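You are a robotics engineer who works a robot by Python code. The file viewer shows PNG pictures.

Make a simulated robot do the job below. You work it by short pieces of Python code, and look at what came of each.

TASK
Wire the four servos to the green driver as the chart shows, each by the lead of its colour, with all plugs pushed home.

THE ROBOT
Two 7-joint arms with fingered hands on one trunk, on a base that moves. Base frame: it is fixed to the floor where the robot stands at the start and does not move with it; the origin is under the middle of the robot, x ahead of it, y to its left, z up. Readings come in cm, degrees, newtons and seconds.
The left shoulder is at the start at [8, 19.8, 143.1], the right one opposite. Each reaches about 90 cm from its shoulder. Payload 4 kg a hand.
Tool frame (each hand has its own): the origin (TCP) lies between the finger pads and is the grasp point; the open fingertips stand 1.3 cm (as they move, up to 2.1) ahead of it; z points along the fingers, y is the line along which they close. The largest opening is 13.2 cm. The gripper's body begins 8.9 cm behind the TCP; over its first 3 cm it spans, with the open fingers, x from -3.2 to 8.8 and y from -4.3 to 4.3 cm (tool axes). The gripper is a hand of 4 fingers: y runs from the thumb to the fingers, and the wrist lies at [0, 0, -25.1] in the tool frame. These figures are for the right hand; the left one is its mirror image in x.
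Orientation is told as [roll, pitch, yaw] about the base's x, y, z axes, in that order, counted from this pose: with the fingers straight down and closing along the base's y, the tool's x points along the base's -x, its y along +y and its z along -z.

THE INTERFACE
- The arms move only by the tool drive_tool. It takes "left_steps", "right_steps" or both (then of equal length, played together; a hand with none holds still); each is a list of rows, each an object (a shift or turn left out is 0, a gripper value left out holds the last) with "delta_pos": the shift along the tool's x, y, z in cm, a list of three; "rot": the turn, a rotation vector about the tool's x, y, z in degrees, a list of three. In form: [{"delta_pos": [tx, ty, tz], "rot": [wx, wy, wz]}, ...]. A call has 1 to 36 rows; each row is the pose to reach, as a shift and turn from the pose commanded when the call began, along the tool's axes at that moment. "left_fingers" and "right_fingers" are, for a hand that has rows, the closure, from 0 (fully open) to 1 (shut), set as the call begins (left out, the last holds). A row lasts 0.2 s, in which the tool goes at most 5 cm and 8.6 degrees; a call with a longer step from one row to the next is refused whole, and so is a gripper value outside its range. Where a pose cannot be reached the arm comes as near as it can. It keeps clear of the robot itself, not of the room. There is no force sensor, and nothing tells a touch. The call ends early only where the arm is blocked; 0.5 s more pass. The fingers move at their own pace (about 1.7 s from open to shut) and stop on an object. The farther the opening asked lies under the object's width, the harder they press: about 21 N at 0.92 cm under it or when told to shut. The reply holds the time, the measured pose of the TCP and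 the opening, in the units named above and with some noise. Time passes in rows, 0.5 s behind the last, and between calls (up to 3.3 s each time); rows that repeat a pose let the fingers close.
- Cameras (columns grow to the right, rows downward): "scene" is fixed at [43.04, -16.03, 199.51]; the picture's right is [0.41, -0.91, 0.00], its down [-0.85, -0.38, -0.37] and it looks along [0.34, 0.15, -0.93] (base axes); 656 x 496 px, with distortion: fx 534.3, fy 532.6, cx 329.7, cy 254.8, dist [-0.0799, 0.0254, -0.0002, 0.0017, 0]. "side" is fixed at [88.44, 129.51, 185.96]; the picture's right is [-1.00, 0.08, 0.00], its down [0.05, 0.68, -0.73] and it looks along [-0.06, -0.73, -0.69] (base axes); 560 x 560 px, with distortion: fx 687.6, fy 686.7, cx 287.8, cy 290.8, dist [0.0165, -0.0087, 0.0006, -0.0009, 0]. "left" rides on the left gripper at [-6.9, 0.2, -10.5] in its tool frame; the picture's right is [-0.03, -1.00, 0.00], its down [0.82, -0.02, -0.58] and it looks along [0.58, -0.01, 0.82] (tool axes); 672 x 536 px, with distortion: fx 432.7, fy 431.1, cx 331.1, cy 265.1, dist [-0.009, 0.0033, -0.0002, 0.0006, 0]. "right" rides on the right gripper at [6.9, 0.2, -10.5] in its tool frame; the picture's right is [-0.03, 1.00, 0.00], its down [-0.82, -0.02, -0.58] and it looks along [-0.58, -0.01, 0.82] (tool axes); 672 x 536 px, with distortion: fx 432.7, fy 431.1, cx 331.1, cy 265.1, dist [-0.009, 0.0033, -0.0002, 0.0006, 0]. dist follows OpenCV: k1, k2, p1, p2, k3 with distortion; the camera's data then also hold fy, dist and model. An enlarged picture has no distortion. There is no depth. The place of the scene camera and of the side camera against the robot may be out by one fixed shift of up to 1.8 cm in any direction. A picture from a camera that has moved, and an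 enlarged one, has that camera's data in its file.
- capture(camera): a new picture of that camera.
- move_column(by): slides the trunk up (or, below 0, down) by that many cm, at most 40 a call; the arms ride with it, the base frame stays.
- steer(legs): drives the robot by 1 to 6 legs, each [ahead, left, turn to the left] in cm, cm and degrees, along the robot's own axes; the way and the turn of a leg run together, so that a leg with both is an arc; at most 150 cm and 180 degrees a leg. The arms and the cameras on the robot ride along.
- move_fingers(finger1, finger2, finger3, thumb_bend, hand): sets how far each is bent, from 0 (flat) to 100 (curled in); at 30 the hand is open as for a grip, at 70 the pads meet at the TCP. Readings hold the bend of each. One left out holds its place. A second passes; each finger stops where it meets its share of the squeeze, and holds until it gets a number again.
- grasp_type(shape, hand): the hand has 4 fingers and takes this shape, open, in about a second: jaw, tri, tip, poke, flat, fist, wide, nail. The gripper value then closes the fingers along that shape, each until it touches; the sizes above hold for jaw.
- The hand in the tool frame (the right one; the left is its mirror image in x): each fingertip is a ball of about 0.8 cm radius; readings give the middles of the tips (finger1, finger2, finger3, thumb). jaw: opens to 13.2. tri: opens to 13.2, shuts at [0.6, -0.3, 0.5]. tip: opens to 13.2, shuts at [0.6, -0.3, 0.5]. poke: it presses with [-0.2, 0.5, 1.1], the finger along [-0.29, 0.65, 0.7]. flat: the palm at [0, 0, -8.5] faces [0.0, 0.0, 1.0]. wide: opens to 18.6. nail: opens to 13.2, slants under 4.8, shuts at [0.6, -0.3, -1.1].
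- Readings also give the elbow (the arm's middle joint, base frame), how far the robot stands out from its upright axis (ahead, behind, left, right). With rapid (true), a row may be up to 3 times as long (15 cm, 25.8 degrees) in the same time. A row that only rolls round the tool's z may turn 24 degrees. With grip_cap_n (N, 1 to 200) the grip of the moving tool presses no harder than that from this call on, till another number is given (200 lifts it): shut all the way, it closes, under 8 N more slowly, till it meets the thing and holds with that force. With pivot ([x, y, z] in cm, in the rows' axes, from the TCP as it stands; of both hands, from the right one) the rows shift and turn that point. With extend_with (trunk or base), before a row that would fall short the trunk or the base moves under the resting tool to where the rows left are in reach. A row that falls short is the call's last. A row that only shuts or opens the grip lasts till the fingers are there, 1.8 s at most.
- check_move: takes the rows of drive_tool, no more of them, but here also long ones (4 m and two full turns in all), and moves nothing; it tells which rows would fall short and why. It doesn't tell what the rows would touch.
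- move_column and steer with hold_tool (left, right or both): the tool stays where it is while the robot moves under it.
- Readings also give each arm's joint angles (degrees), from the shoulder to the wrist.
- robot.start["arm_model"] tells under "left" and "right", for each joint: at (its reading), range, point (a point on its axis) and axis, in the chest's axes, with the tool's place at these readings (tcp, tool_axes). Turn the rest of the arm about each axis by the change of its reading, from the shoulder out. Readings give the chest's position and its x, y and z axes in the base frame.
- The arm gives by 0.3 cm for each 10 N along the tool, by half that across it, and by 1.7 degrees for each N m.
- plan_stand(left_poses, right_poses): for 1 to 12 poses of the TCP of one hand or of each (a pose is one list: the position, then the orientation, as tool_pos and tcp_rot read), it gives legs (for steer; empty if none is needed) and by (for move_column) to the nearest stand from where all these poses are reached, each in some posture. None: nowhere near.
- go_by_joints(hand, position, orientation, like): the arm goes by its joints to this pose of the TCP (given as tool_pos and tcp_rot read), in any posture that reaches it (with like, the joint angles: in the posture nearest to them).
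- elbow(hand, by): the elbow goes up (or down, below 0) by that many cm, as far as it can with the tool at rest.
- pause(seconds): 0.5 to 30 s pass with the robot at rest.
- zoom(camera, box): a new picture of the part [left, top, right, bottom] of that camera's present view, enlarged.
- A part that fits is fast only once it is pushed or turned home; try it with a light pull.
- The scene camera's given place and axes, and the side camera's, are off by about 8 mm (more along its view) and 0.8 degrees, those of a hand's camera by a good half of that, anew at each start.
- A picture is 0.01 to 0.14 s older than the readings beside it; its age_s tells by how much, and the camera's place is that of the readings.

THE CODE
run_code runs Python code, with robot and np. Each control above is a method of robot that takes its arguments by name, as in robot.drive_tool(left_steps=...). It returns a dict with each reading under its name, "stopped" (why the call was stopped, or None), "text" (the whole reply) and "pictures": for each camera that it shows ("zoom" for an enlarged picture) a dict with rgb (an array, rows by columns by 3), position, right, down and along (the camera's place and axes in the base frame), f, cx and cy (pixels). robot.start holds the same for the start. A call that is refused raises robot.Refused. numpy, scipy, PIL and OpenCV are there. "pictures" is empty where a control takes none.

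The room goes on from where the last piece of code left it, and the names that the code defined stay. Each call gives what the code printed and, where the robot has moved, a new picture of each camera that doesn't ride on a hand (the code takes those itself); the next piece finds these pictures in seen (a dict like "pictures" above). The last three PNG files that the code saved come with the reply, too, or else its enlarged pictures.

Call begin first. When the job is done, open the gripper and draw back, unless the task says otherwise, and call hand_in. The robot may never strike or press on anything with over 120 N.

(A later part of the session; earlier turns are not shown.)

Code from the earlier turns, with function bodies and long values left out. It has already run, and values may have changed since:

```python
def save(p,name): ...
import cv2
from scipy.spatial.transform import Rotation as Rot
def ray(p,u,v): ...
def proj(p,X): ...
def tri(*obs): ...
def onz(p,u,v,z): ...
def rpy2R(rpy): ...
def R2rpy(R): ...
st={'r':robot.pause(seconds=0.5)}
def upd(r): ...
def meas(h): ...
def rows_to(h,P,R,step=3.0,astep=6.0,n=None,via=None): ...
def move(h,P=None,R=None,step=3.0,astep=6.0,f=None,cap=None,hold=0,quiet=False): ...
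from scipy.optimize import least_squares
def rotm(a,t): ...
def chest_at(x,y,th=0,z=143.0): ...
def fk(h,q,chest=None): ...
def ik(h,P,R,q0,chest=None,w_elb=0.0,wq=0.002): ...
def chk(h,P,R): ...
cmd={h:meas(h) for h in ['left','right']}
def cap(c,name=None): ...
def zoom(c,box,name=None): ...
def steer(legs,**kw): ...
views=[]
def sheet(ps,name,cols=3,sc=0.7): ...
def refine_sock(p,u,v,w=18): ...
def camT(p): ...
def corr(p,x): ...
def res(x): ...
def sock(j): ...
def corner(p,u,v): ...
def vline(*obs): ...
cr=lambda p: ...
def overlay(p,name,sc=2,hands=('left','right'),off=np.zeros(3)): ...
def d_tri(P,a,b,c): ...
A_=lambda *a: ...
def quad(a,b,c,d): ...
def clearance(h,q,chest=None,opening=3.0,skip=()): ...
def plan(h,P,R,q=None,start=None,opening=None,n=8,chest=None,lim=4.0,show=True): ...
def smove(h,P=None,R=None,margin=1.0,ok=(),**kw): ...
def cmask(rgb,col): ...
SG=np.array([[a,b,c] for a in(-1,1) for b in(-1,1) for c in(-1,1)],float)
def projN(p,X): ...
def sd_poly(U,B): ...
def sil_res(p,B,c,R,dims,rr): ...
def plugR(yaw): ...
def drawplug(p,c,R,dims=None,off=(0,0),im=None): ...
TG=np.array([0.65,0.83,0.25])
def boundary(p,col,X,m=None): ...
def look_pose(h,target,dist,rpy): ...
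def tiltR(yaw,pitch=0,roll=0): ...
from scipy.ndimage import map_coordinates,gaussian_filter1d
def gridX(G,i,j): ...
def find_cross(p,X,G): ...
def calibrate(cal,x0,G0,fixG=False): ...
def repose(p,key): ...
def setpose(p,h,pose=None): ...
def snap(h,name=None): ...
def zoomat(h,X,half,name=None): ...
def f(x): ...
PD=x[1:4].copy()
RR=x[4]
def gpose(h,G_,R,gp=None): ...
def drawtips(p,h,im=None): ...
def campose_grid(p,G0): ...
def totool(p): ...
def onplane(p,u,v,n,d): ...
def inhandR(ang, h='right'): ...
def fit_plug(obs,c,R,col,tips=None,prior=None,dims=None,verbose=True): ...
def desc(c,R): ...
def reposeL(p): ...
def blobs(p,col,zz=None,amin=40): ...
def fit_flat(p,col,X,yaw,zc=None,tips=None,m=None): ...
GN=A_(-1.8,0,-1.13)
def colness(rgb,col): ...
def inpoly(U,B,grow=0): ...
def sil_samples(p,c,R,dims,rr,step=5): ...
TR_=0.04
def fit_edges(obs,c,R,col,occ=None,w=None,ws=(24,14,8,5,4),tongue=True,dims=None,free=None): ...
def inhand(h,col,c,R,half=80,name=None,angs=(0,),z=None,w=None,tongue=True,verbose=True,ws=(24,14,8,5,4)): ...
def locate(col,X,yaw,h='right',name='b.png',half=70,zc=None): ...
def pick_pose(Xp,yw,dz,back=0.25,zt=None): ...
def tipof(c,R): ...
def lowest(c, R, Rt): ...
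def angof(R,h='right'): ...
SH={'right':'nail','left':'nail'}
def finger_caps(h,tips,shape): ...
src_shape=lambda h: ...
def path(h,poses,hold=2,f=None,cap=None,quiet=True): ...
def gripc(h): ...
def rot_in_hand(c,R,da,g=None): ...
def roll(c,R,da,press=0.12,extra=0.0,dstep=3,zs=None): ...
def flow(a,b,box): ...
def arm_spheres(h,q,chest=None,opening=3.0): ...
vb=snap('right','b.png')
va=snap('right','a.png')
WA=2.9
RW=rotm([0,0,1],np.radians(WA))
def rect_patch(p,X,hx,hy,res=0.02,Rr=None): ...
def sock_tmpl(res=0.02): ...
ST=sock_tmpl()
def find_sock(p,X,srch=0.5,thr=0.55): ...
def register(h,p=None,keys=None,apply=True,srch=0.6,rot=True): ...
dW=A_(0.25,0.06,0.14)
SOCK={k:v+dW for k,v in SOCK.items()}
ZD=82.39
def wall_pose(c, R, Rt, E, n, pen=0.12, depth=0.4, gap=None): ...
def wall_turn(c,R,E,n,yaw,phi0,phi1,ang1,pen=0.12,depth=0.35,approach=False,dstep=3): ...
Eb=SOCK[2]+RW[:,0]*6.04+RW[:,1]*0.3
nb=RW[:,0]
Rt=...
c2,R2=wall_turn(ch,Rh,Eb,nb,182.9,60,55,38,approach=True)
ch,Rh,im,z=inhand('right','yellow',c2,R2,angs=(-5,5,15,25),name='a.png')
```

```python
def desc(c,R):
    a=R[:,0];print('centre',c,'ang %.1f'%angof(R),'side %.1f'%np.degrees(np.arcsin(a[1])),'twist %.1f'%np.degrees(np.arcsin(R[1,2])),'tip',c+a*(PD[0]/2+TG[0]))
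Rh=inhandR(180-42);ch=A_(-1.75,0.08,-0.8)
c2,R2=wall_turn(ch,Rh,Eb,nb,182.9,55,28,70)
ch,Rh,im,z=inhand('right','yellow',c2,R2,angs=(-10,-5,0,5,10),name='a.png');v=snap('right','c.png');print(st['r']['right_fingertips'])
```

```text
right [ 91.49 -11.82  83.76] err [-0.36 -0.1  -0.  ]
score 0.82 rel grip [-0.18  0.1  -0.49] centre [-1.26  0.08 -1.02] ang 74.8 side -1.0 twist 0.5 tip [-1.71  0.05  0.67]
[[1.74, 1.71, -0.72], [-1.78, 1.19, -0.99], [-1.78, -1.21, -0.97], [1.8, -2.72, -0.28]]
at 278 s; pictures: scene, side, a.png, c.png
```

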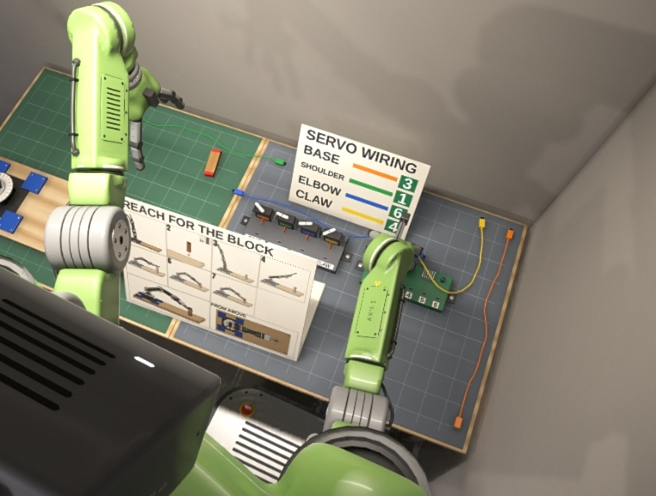

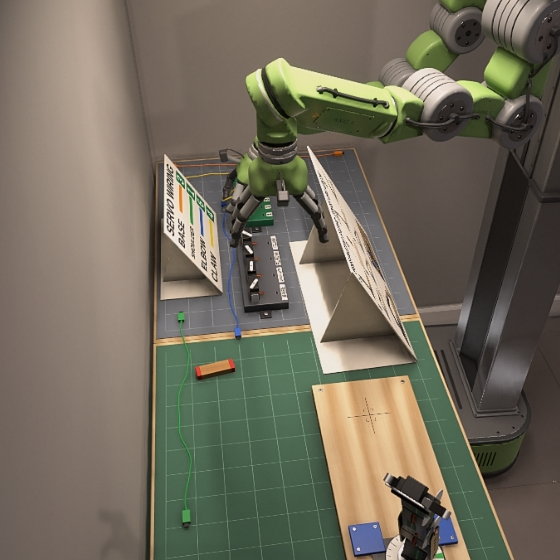

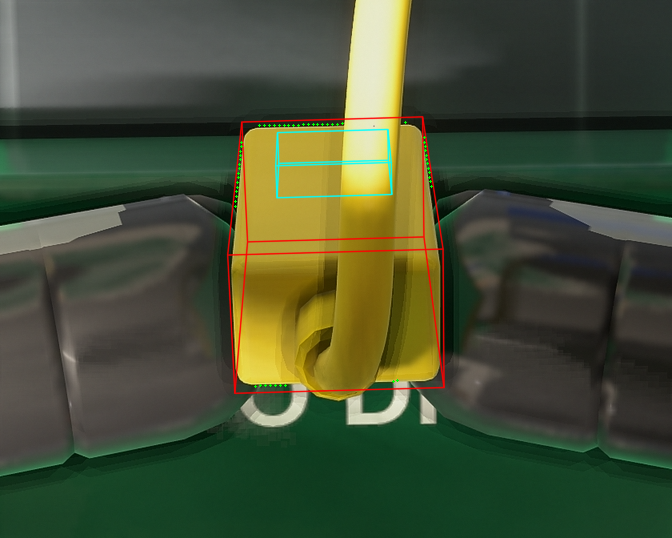

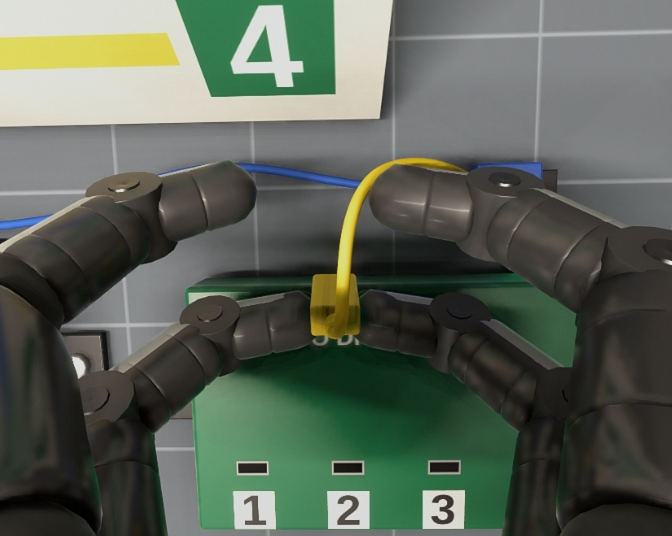

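```python
move('right',cmd['right'][0]+[0.4,0,0],quiet=True);move('right',cmd['right'][0]+[0,0,3],step=1.5,quiet=True)
smove('right',gpose('right',[84,-18,88],tiltR(150,15),GN),tiltR(150,15))
smove('right',gpose('right',[84,-19,88],tiltR(70,15),GN),tiltR(70,15))
smove('right',gpose('right',[84.3,-19,87],tiltR(2.9,15),GN),tiltR(2.9,15),hold=2)
ch,Rh,im,z=inhand('right','yellow',ch,Rh,angs=(-5,0,5),name='a.png');v=snap('right','c.png');print(st['r']['right_fingertips'],st['r']['chest position'])
R=tiltR(95,12);plan('left',[83,10,112],tiltR(95,0));plan('left',[82,-2,88],R,start=(A_(83,4,110),tiltR(95,0)),opening=6)
```

```text
right [ 85.51 -18.95  87.42] [0.0, 15.2, 150.1] err [-0.25  0.07  0.05] 0.22 open 2.9 q [-5.7, -11.2, 45.4, 61.1, 140.5, 99.6, -85.0]
right [ 82.85 -20.9   87.51] [-0.4, 14.9, 69.9] err [-0.46  0.01  0.14] 0.4 open 2.9 q [-6.3, 3.0, 37.6, 52.8, 123.4, 123.4, -18.1]
right [ 82.03 -19.15  86.45] [-0.1, 14.8, 3.0] err [-0.24 -0.05  0.08] 0.26 open 2.9 q [-1.2, 14.9, 24.6, 51.6, 129.8, 133.9, 38.5]
score 0.77 rel grip [-0.13  0.09 -0.38] centre [-1.38  0.08 -0.93] ang 65.4 side -1.1 twist 0.5 tip [-2.11  0.05  0.66]
[[1.74, 1.71, -0.72], [-1.78, 1.19, -0.99], [-1.78, -1.21, -0.97], [1.8, -2.72, -0.28]] [32.19, 0.02, 140.92]
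plan left ikerr 0.18 [-13.  -6.  90.  34. 107. 163. -56.] {}
plan left ikerr 0.00 [-22.   1.  40.  54. 156. 108.  -8.] {'card': (0.7, 'fore', np.float64(1.0)), 'servos': (0.4, 'finger', np.float64(1.0))}
at 288 s; pictures: scene, side, a.png, c.png
```

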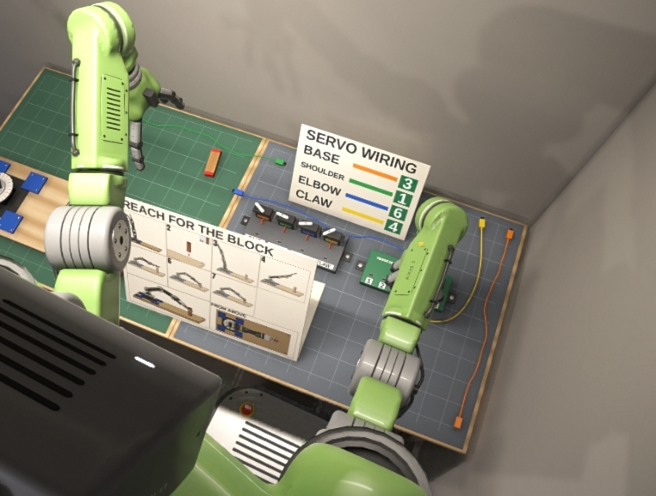

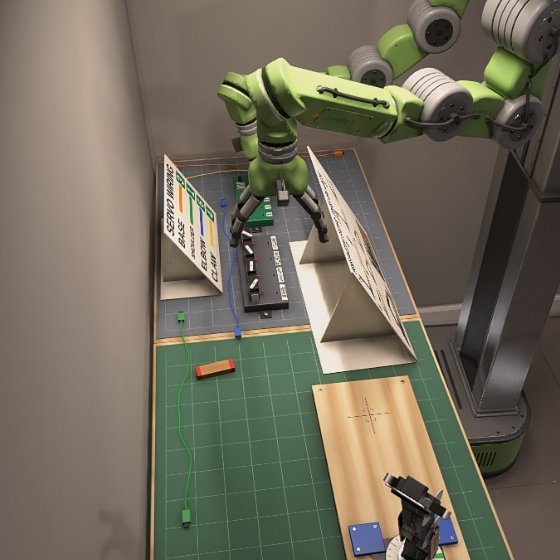

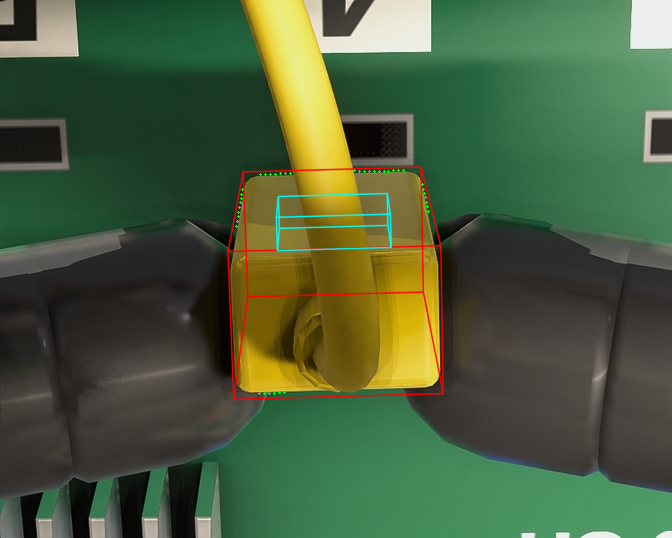

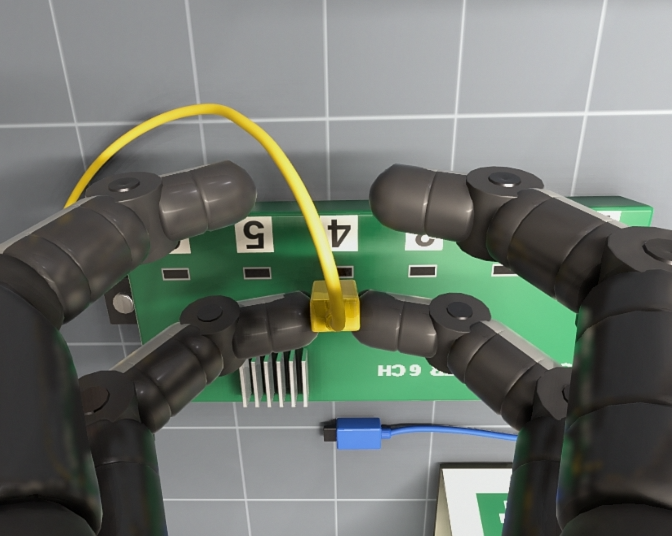

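```python
def column(by):
    c0_=np.array(st['r']['chest position']);r=upd(robot.move_column(by=by));d=r['chest position'][2]-c0_[2]
    for h in cmd: cmd[h]=(cmd[h][0]+[0,0,d],cmd[h][1])
    print('chest',r['chest position'],r['trunk travel left (down, up)'],[ (meas(h)[0]-cmd[h][0]) for h in cmd])
def elbow(h,by):
    r=upd(robot.elbow(hand=h,by=by));print('elbow',r[h+'_elbow'],r[h+'_joint angles'],meas(h)[0]-cmd[h][0],r['text'].split('\n')[-1][:150])
column(st['r']['trunk travel left (down, up)'][1])
smove('left',[86,12,114],tiltR(95,0),f=0.5)
smove('left',[84,0,108],tiltR(95,5))
elbow('left',10)
smove('left',[83.5,-2,99],tiltR(95,10))
elbow('left',10)
plan('left',[83,-2,91],tiltR(95,12))
```

```text
chest [32.21, -0.03, 142.88] [-84.0, 0.0] [array([-0.35,  0.1 ,  0.26]), array([-0.38, -0.15,  0.26])]
left [ 85.66  11.86 114.64] [-0.2, -0.1, 94.8] err [-0.34 -0.14  0.64] 0.3 open 6.58 q [-9.7, 1.5, 86.3, 30.2, 107.4, 162.0, -58.0]
left [ 83.67  -0.09 108.65] [-0.2, 4.8, 94.8] err [-0.33 -0.09  0.65] 0.34 open 6.58 q [-22.2, 0.2, 73.7, 39.8, 127.2, 144.4, -28.5]
elbow [54.57, 13.89, 130.85] [-22.0, -2.1, 94.6, 9.7, 141.2, 123.8, -15.3] [-0.36  0.02  0.67] chest axes: [[1.0, -0.0016, -0.0026], [0.0016, 1.0, 0.0005], [0.0026, -0.0005, 1.0]]
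left [83.1  -1.97 99.61] [0.1, 9.8, 94.8] err [-0.4   0.03  0.61] 0.31 open 6.58 q [-22.1, -6.1, 80.7, 21.4, 152.4, 111.5, -8.8]
elbow [54.05, 13.77, 128.2] [-22.1, -5.3, 88.8, 6.1, 156.8, 102.5, -5.4] [-0.41  0.03  0.57] chest axes: [[1.0, -0.0016, -0.0026], [0.0016, 1.0, 0.0005], [0.0026, -0.0005, 1.0]]
plan left ikerr 0.00 [-21.  -3.  69.  18. 163.  93.  -4.] {'servos': (3.3, 'finger', np.float64(1.0))}
at 297 s; pictures: scene, side
```

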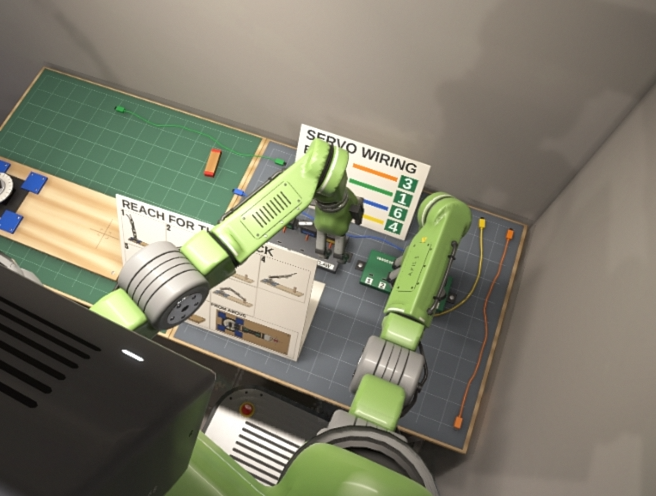

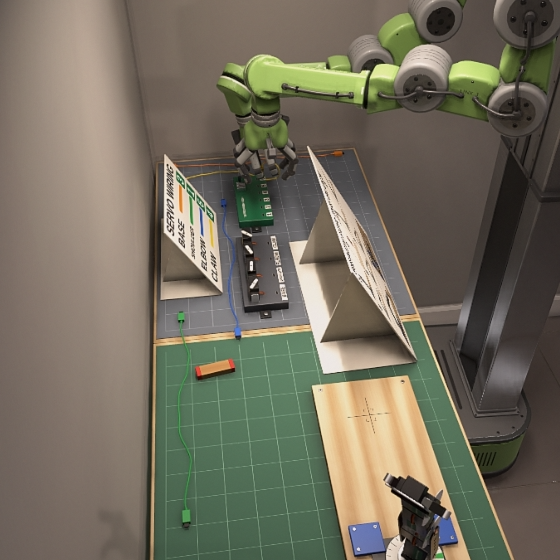

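```python
cmd['left']=(cmd['left'][0]+[-0.25,0,0.55],cmd['left'][1])
smove('left',[83,-2,90],tiltR(95,12),hold=2,margin=1.5)
Rt=tiltR(2.9,25);smove('right',gpose('right',SOCK[4]+[0.4,0,3.6],Rt,GN),Rt,hold=3)
vl=snap('left','a.png');register('left',vl);vr=snap('right');register('right',vr)
Gw=cmd['right'][0]+cmd['right'][1]@GN
zl=zoomat('left',Gw+[0,0,-1.5],56,'b.png');zr=zoomat('right',Gw+[0,0,-1],80,'c.png')
```

```text
left [83.1  -2.17 90.12] [-0.2, 11.8, 94.9] err [ 0.1  -0.17  0.12] 0.29 open 6.58 q [-21.3, -3.5, 69.9, 16.2, 163.3, 92.2, -3.2]
   near {'servos': (2.4, 'finger')}
right [ 82.65 -19.07  85.99] [-0.1, 24.7, 3.0] err [-0.18 -0.09  0.26] 0.34 open 2.9 q [-1.6, 33.9, 13.5, 28.6, 135.2, 125.4, 44.4]
   near {'sink': (3.0, 'finger')}
register left [(1, 0.8), (2, 0.77), (3, 0.74), (4, 0.66)] shift [ 0.26 -0.08 -0.31  0.29 -0.31] res px 0.195
register right [(2, 0.56), (3, 0.89), (5, 0.83), (6, 0.88)] shift [-0.2  -0.1   0.23 -0.01  0.21] res px 0.085
at 300 s; pictures: scene, side, a.png, b.png, c.png
```

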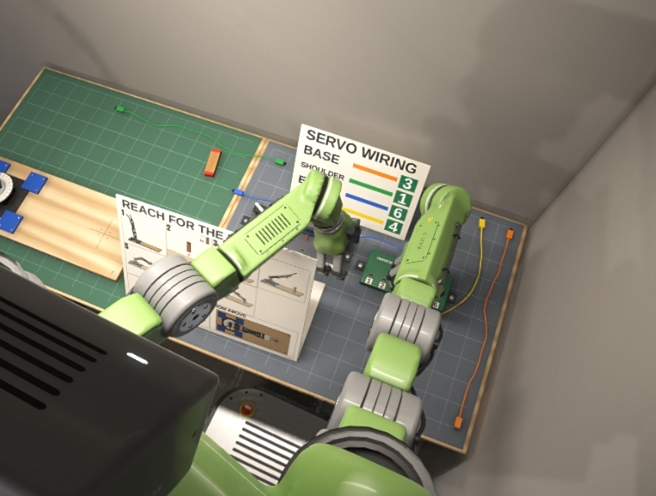

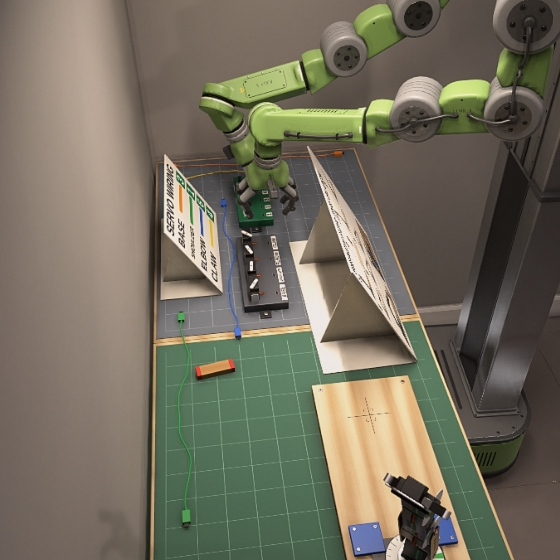

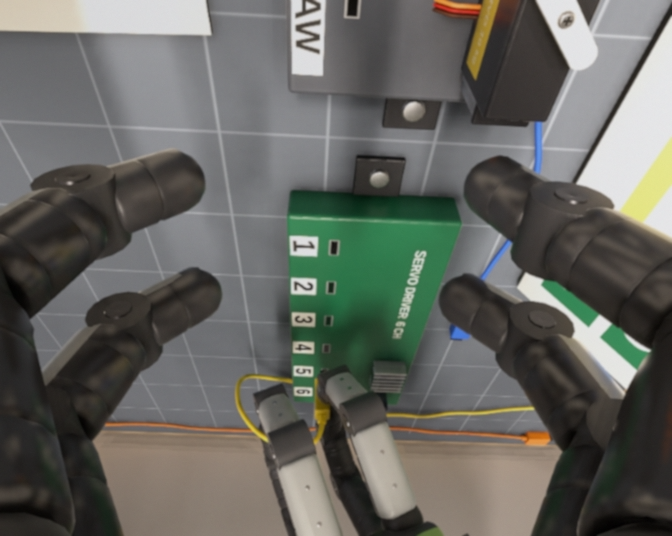

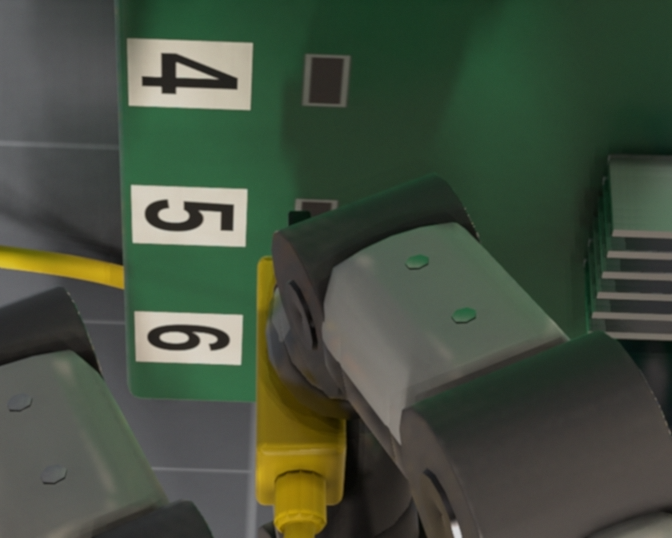

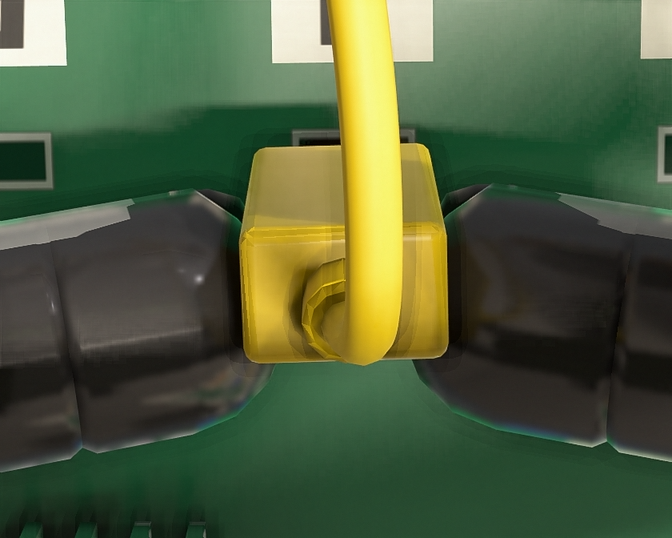

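```python
def occluders(h):
    t,R=cmd[h];out=[]
    for f_ in st['r'][h+'_fingertips']:
        f_=np.array(f_);sy=np.sign(f_[1]) if abs(f_[1])>0.05 else 1
        if SH[h]=='nail': j1=f_+[0,2.2*sy,-0.35]
        else: j1=f_+[0,1.5*sy,-1.6]
        j2=A_(f_[0],sy*(5.0 if SH[h]=='nail' else 4.2),-4.3)
        for s_ in np.linspace(0,1,6): out.append(f_+(j1-f_)*s_)
        for dx in(-.35,.35):
            for dz in(-.2,.3): out.append(j1+[dx,0,dz])
            for s_ in np.linspace(0,1,6): out.append(j1+(j2-j1)*s_+[dx,0,0])
    return np.array(out)@R.T+t
def fit2(obs,c,R,col,name='a.png',h='right',ws=(20,12,8,5,4),w=None,tongue=True):
    t,Rt=cmd[h];cw,Rw,sc,data=fit_edges(obs,t+Rt@c,Rt@R,col,occluders(h),ws=ws,w=w,tongue=tongue);ims=[]
    for p in obs:
        im=drawplug(p,cw,Rw)
        for d in data:
            if d[0] is p:
                for b in d[3]: cv2.circle(im,tuple(b.round().astype(int).tolist()),1,(255,0,255),-1)
        ims.append(im)
    if name: sheet(ims,name,2,1)
    c,R=Rt.T@(cw-t),Rt.T@Rw;print('score %.2f'%sc,'rel grip',R.T@(c-gripc(h)),end=' ');desc(c,R)
    return c,R
def rel(c,R,key,h='right'):
    t,Rt=cmd[h];tp=RW.T@(t+Rt@tipof(c,R)-SOCK[key]);Rr=RW.T@Rt@R
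    w=Rr[:,1]*np.sign(Rr[1,1]);print('tip-socket',tp.round(3).tolist(),'lean x %.1f y %.1f'%tuple(np.degrees(np.arcsin(Rr[:2,0]))),'yaw %.1f'%np.degrees(np.arctan2(-w[0],w[1])));return tp
ch,Rh=fit2([zl,zr],ch,Rh,'yellow');rel(ch,Rh,4)
print(find_sock(zl,SOCK[4],0.2))
```

```text
score 0.55 rel grip [ 0.18  0.08 -0.3 ] centre [-1.58  0.06 -0.7 ] ang 66.6 side -0.5 twist 1.3 tip [-2.28  0.05  0.91]
tip-socket [-0.235, -0.067, 1.783] lean x -1.6 y -0.5 yaw 1.6
(array([326.15,  80.31]), np.float32(0.87276405), (np.float64(0.03164581000804901), np.float64(-0.07234664380550385)))
at 300 s; pictures: a.png
```

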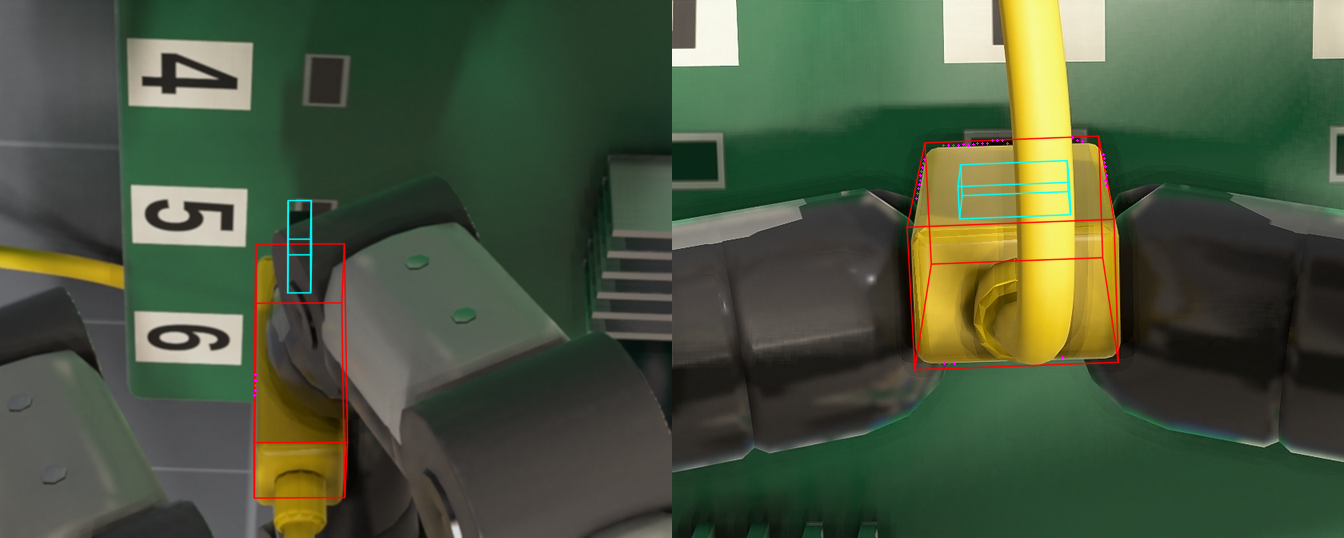

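```python
import inspect
def fit_edges(obs,c,R,col,occ=None,w=None,ws=(24,14,8,5,4),tongue=True,dims=None):
    dims=PD if dims is None else dims
    c_0,R_0=c.copy(),R.copy();x=np.zeros(6);w=A_(2,2,2,.1,.1,.1) if w is None else np.array(w,float)
    un=lambda x:(c_0+x[:3],R_0@Rot.from_rotvec(x[3:6],degrees=True).as_matrix())
    for p in obs:
        if p.get('_c')!=col: p['_c']=col;p['_cn']=colness(p['rgb'],col);p['_g']=-np.log(cv2.GaussianBlur(p['rgb'].astype(np.float32).max(2),(0,0),0.9)+15)
    for W_ in ws:
        cc,Rr=un(x);data=[];score=0;tot=0
        for p in obs:
            tc=A_(dims[0]/2+TG[0]/2,0,0);Ub,zb=projN(p,cc+(SG*dims/2)@Rr.T);Ut,_=projN(p,cc+(tc+SG*TG/2)@Rr.T)
            Us,_=projN(p,cc+(A_(-dims[0]/2-.45,0,0)+SG*A_(.45,.26,.26))@Rr.T);ppc=p['f']/zb.mean()
            front=(p['position']-cc)@Rr[:,0]>dims[0]/2
            for part in ([0,1] if tongue else [0]):
                off,dd,rr=(np.zeros(3),dims,RR) if part==0 else (tc,TG,TR_)
                L,N=sil_samples(p,cc+Rr@off,Rr,dd,rr,step=4);L=L+off
                U,z_=projN(p,cc+L@Rr.T);U=U+N*(rr*p['f']/z_)[:,None]
                if part==0: ok=~inpoly(Us,U,2)&(~inpoly(Ut,U,4) if front else True)
                else: ok=(~inpoly(Ub,U,3)) if not front else np.ones(len(U),bool)
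                if occ is not None:
                    Uo,zo=projN(p,occ);ok&=((np.linalg.norm(U[:,None]-Uo[None],axis=2)>(0.82*p['f']/zo)[None])|(zo[None]>z_[:,None]+(0.55 if part==0 else 9))).all(1)
                H,Wd=p['rgb'].shape[:2];ok&=(U[:,0]>3)&(U[:,1]>3)&(U[:,0]<Wd-4)&(U[:,1]<H-4)
                L,N,U=L[ok],N[ok],U[ok]
                if len(U)==0: continue
                Wp=max(3,W_*ppc/160);s_=np.arange(-Wp,Wp+.1,.5);Q=U[:,None]+N[:,None]*s_[None,:,None]
                pr=map_coordinates(p['_cn'] if part==0 else p['_g'],[Q[...,1],Q[...,0]],order=1,mode='nearest')
                g=-(pr[:,4:]-pr[:,:-4]);sm=s_[2:-2];k=np.argmax(g*np.exp(-.5*(sm/Wp/1.5)**2),1);gs=g[np.arange(len(k)),k]
                good=(gs>(0.015 if part==0 else 0.06))&(k>0)&(k<len(sm)-1);tot+=len(k);score+=(good&(np.abs(sm[k])<2)).sum()
                data.append((p,L[good],N[good],(U+N*sm[k][:,None])[good],rr,1.0 if part==0 else 0.7))
        def f(x):
            cc,Rr=un(x);o=[]
            for p,L,N,E,rr,wt in data:
                U,z_=projN(p,cc+L@Rr.T);o.append(wt*(((U-E)*N).sum(1)+rr*p['f']/z_))
            return np.concatenate(o)
        r0=f(x);sc=max(0.8,W_/4);wt=1/np.sqrt(1+(r0/sc/2)**2)
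        for it in range(3):
            x=least_squares(lambda x:np.r_[f(x)*wt,x*w],x,x_scale=[.1,.1,.1,3,3,3],max_nfev=8).x;r0=f(x);wt=1/np.sqrt(1+(r0/sc)**2)
    return (*un(x),score/max(tot,1),data)
ch,Rh=fit2([zl,zr],ch,Rh,'yellow',ws=(28,20,12,8,5,4));rel(ch,Rh,4)
def align_R(c,R,h='right',k=1.0):
    t,Rt=cmd[h];Rr=Rt@R;w=RW[:,1]*np.sign(Rr[:,1]@RW[:,1]);a=A_(0,0,-1);Rg=np.c_[a,w,np.cross(a,w)]
    return Rot.from_rotvec(k*Rot.from_matrix(Rg@Rr.T).as_rotvec()).as_matrix()@Rt
def place(c,R,key,off,Rt=None,h='right'):
    Rt=cmd[h][1] if Rt is None else Rt
    return SOCK[key]+RW@np.array(off,float)-Rt@tipof(c,R),Rt
Rt=align_R(ch,Rh);print(R2rpy(Rt))
smove('right',*place(ch,Rh,4,[0,0,0.35],Rt),hold=3,step=0.7,ok=('driver','sink'))
vl=snap('left');register('left',vl,srch=0.3);vr=snap('right');register('right',vr,srch=0.3)
zl=zoomat('left',SOCK[4]+[0,0,1.2],56);zr=zoomat('right',SOCK[4]+[0,0,1.2],80)
ch,Rh=fit2([zl,zr],ch,Rh,'yellow',name='b.png');rel(ch,Rh,4)
```

```text
score 0.76 rel grip [ 0.22  0.09 -0.28] centre [-1.61  0.06 -0.66] ang 66.7 side -1.4 twist 1.1 tip [-2.3   0.02  0.94]
tip-socket [-0.226, -0.092, 1.743] lean x -1.7 y -1.4 yaw 1.4
[ 1.48 23.3   2.38]
right [ 82.62 -18.95  84.6 ] [1.5, 22.8, 2.2] err [-0.18  0.05  0.08] 0.53 open 2.9 q [-0.8, 33.9, 11.0, 30.3, 139.3, 121.2, 47.1]
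   near {'driver': (1.9, 'finger'), 'sink': (2.0, 'finger')}
register left [(1, 0.78), (2, 0.78), (3, 0.72), (4, 0.57)] shift [ 0.03 -0.03 -0.03  0.1  -0.1 ] res px 0.2075
register right [(3, 0.88), (5, 0.78), (6, 0.94)] shift [-0.02  0.03  0.01  0.01 -0.1 ] res px 0.0325
score 0.63 rel grip [ 0.1   0.09 -0.31] centre [-1.53  0.07 -0.76] ang 66.4 side -0.9 twist 1.4 tip [-2.23  0.04  0.84]
tip-socket [-0.033, 0.045, 0.484] lean x 0.3 y 0.5 yaw 0.2
at 302 s; pictures: scene, side, a.png, b.png
```

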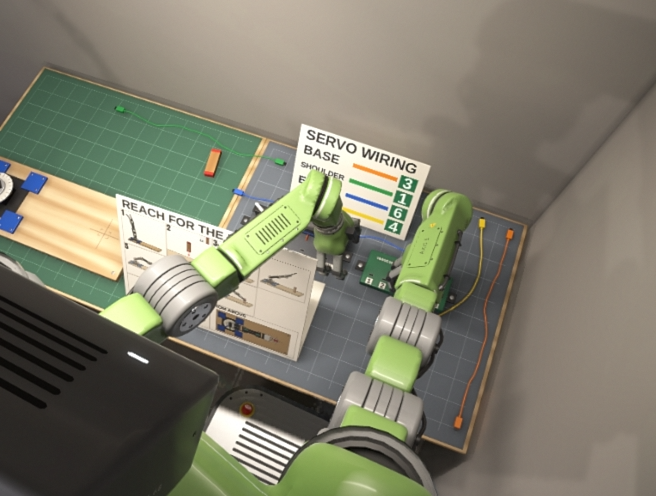

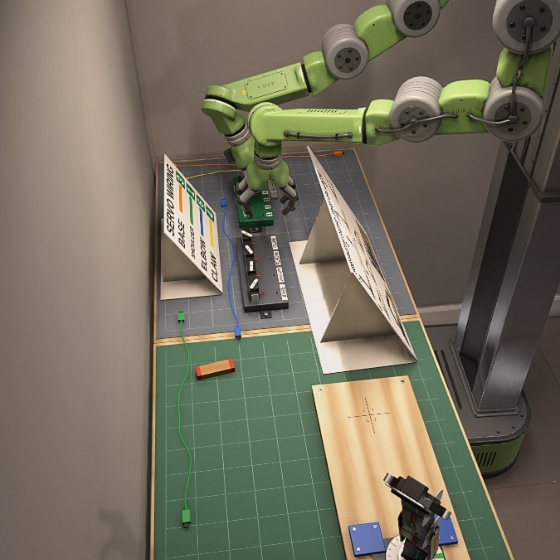

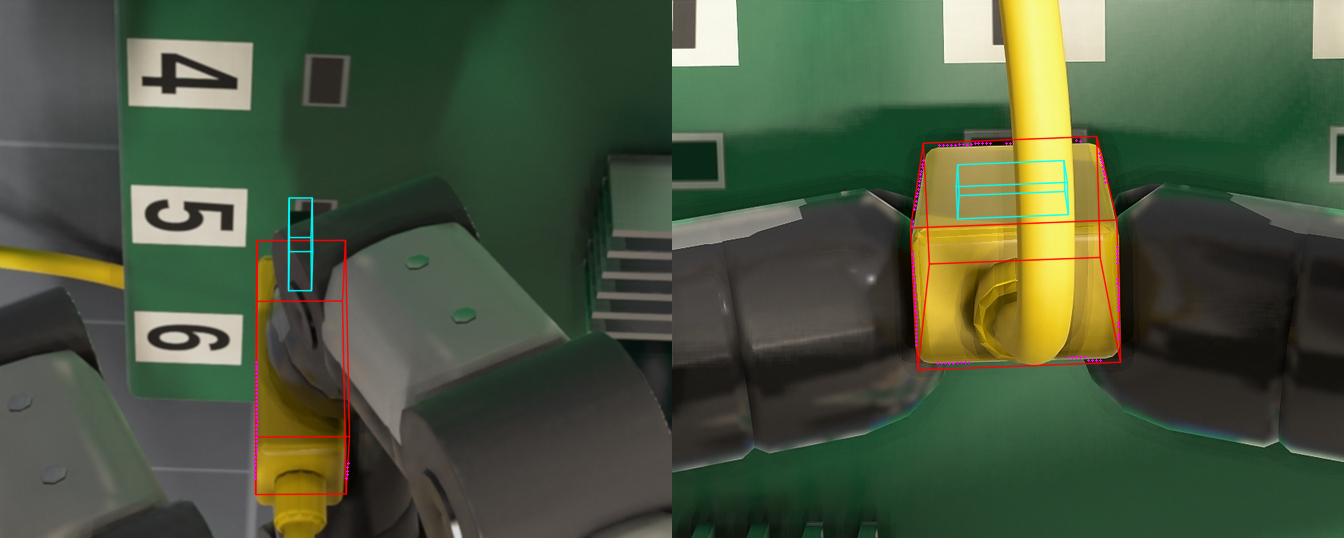

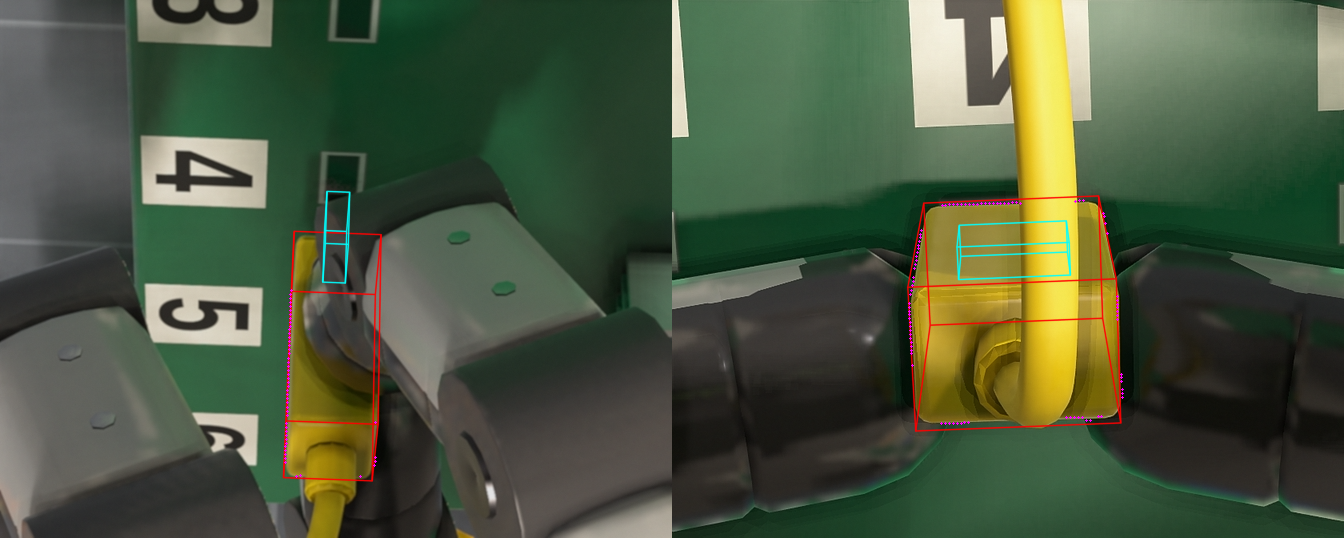

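```python
def look2(key,col,c,R,name='b.png',dz=1.0,reg=True):
    if reg:
        register('left',srch=0.3);register('right',srch=0.3)
    zl=zoomat('left',SOCK[key]+[0,0,dz],56);zr=zoomat('right',SOCK[key]+[0,0,dz],80)
    c,R=fit2([zl,zr],c,R,col,name=name,tongue=False);rel(c,R,key);return c,R
move('right',*place(ch,Rh,4,[0.01,0,0.12]),hold=2,step=0.3)
ch,Rh=look2(4,'yellow',ch,Rh,'a.png')
move('right',*place(ch,Rh,4,[0.01,0,-0.3]),hold=2,step=0.1)
ch,Rh=look2(4,'yellow',ch,Rh,'b.png')
```

```text
right [ 82.65 -18.98  84.2 ] [1.5, 22.8, 2.3] err [-0.18  0.03  0.04] 0.5 open 2.9 q [-0.7, 35.3, 9.3, 29.4, 140.2, 119.5, 48.0]
register left [(1, 0.78), (2, 0.75), (3, 0.7)] shift [ 0.    0.02  0.03 -0.03  0.03] res px 0.0875
register right [(3, 0.87), (5, 0.75), (6, 0.94)] shift [ 0.   -0.03 -0.03 -0.    0.  ] res px 0.1025
score 0.75 rel grip [ 0.13  0.09 -0.3 ] centre [-1.55  0.07 -0.74] ang 66.6 side -0.8 twist 1.6 tip [-2.25  0.04  0.86]
tip-socket [0.014, -0.032, 0.063] lean x 0.1 y 0.5 yaw 0.4
right [ 82.88 -18.93  83.85] [1.5, 22.8, 2.2] err [0.05 0.08 0.08] 0.51 open 2.9 q [-0.8, 36.8, 7.6, 28.6, 141.1, 117.9, 49.0]
register left [(1, 0.78), (2, 0.74), (3, 0.7)] shift [-0.01  0.01  0.    0.    0.02] res px 0.1375
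register right [(3, 0.88), (5, 0.75), (6, 0.94)] shift [ 0.12 -0.01  0.08 -0.02 -0.06] res px 0.0525
score 0.75 rel grip [ 0.06  0.08 -0.28] centre [-1.53  0.06 -0.83] ang 70.9 side -1.3 twist 0.6 tip [-2.11  0.02  0.82]
tip-socket [0.015, -0.03, -0.132] lean x -4.2 y 0.2 yaw -0.6
at 304 s; pictures: scene, side, a.png, b.png
```

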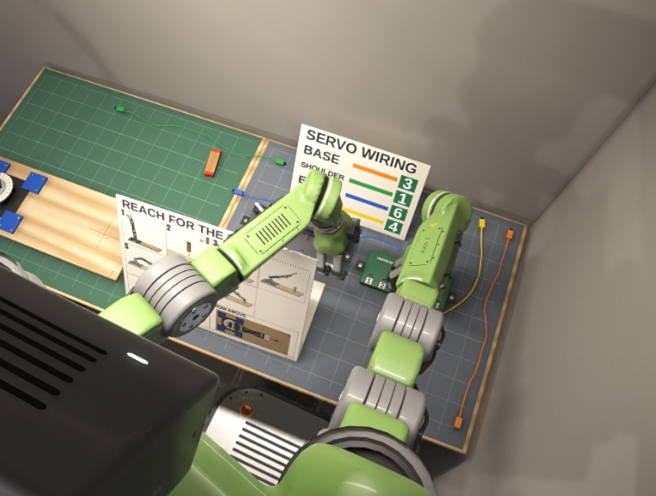

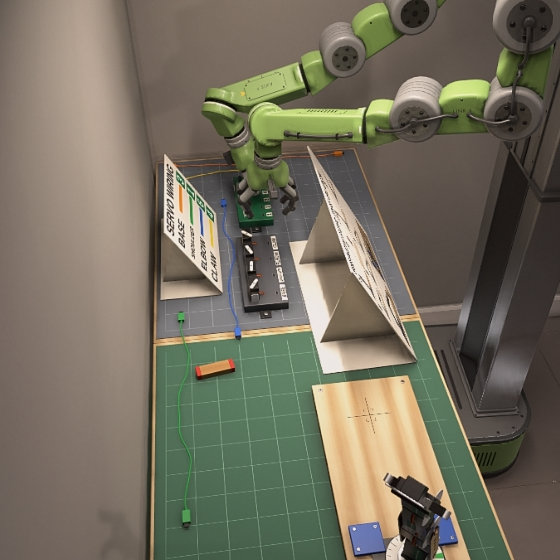

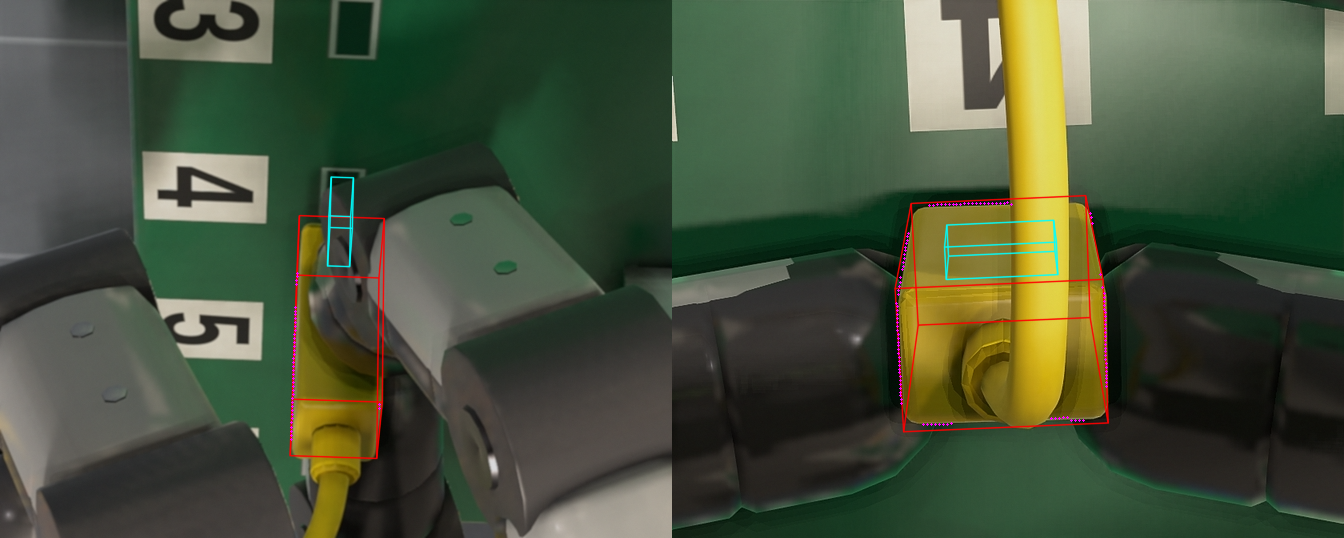

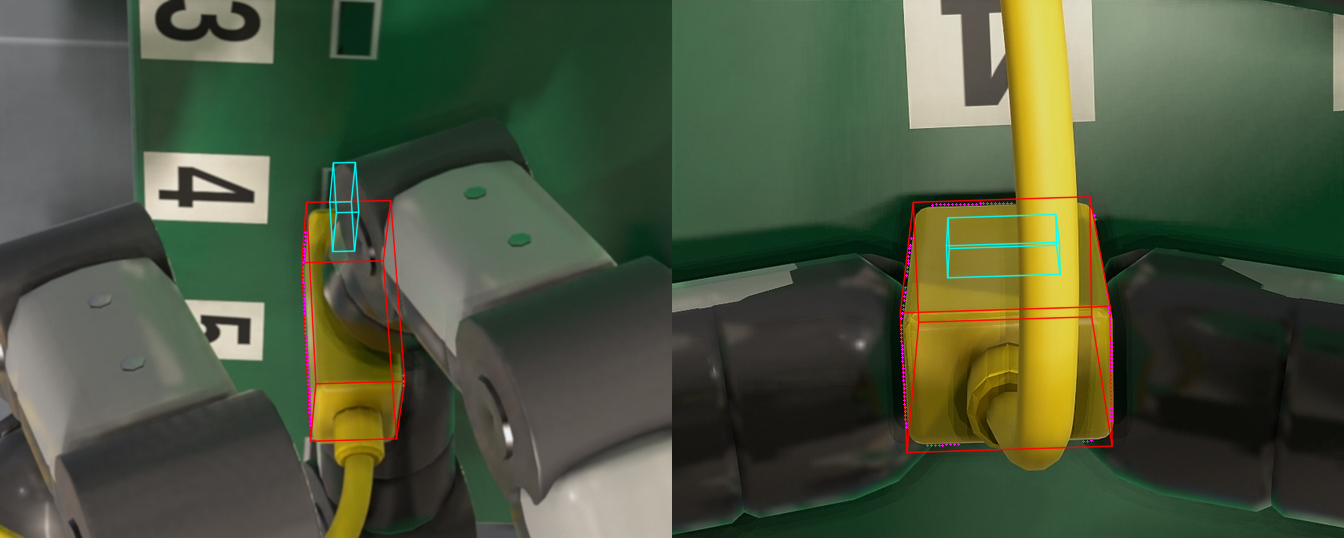

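```python
move('right',cmd['right'][0]+[0,0,0.6],hold=2,step=0.3)
R=tiltR(130,10);plan('left',[84,-4.5,88.5],R)
smove('left',[84,-4.5,88.5],R,hold=2,margin=1.0)
vl=snap('left','a.png')
ch,Rh=look2(4,'yellow',ch,Rh,'b.png')
```

```text
right [ 82.72 -18.94  84.34] [1.5, 22.8, 2.3] err [-0.22  0.08 -0.11] 0.5 open 2.9 q [-0.8, 35.0, 9.8, 29.7, 139.8, 120.2, 47.7]
plan left ikerr 0.00 [-27.  -1.  63.  20. 159.  87.  41.] {'card': (3.1, 'fore', np.float64(1.0)), 'servos': (0.9, 'finger', np.float64(1.0))}
Traceback (most recent call last):
  File "code60", line 3, in <module>
    smove('left',[84,-4.5,88.5],R,hold=2,margin=1.0)
    ~~~~~^^^^^^^^^^^^^^^^^^^^^^^^^^^^^^^^^^^^^^^^^^^
  File "code19", line 57, in smove
    if bad or em>0.5: raise RuntimeError(f'unsafe {bad} ikerr {em:.2f} q {q.round(0)}')
                      ^^^^^^^^^^^^^^^^^^^^^^^^^^^^^^^^^^^^^^^^^^^^^^^^^^^^^^^^^^^^^^^^^
RuntimeError: unsafe {'servos': (0.9, 'finger', np.float64(1.0))} ikerr 0.00 q [-27.  -1.  63.  20. 159.  87.  41.]
at 305 s; pictures: scene, side
```

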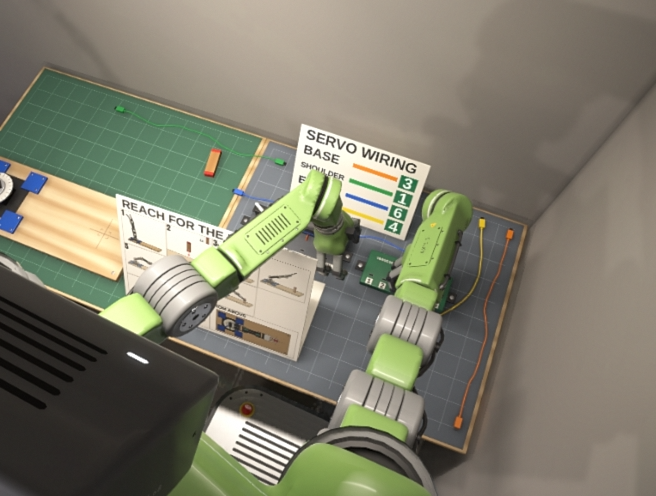

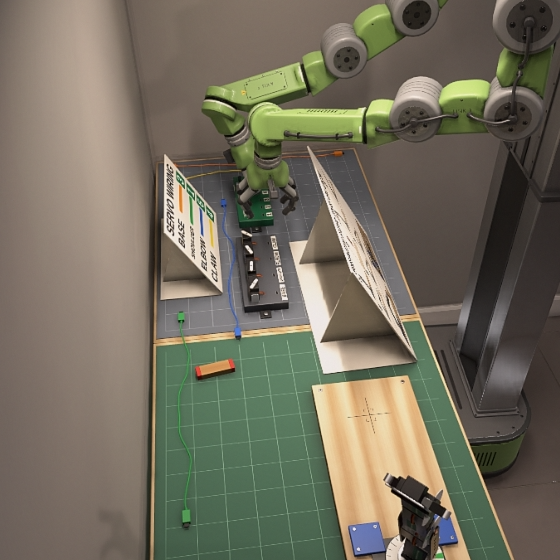

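```python
smove('left',[83.5,-6,88.8],R,hold=2,margin=1.0)
vl=snap('left','a.png')
ch,Rh=look2(4,'yellow',ch,Rh,'b.png')
```

```text
left [83.32 -5.92 89.16] [0.3, 10.4, 130.5] err [-0.18  0.08  0.36] 0.67 open 6.58 q [-28.6, -1.9, 62.3, 24.1, 157.8, 88.9, 42.3]
   near {'servos': (1.6, 'finger')}
register left [(1, 0.8), (2, 0.79), (3, 0.79)] shift [ 0.05  0.04  0.22 -0.15  0.23] res px 0.1675
register right [(3, 0.93), (5, 0.82), (6, 0.96)] shift [-0.05 -0.02 -0.1   0.01  0.06] res px 0.0525
score 0.85 rel grip [-0.16  0.09 -0.39] centre [-1.36  0.08 -0.96] ang 65.7 side -0.9 twist 0.5 tip [-2.08  0.05  0.63]
tip-socket [0.018, -0.022, 0.552] lean x 1.0 y 0.4 yaw -0.8
at 307 s; pictures: scene, side, a.png, b.png
```

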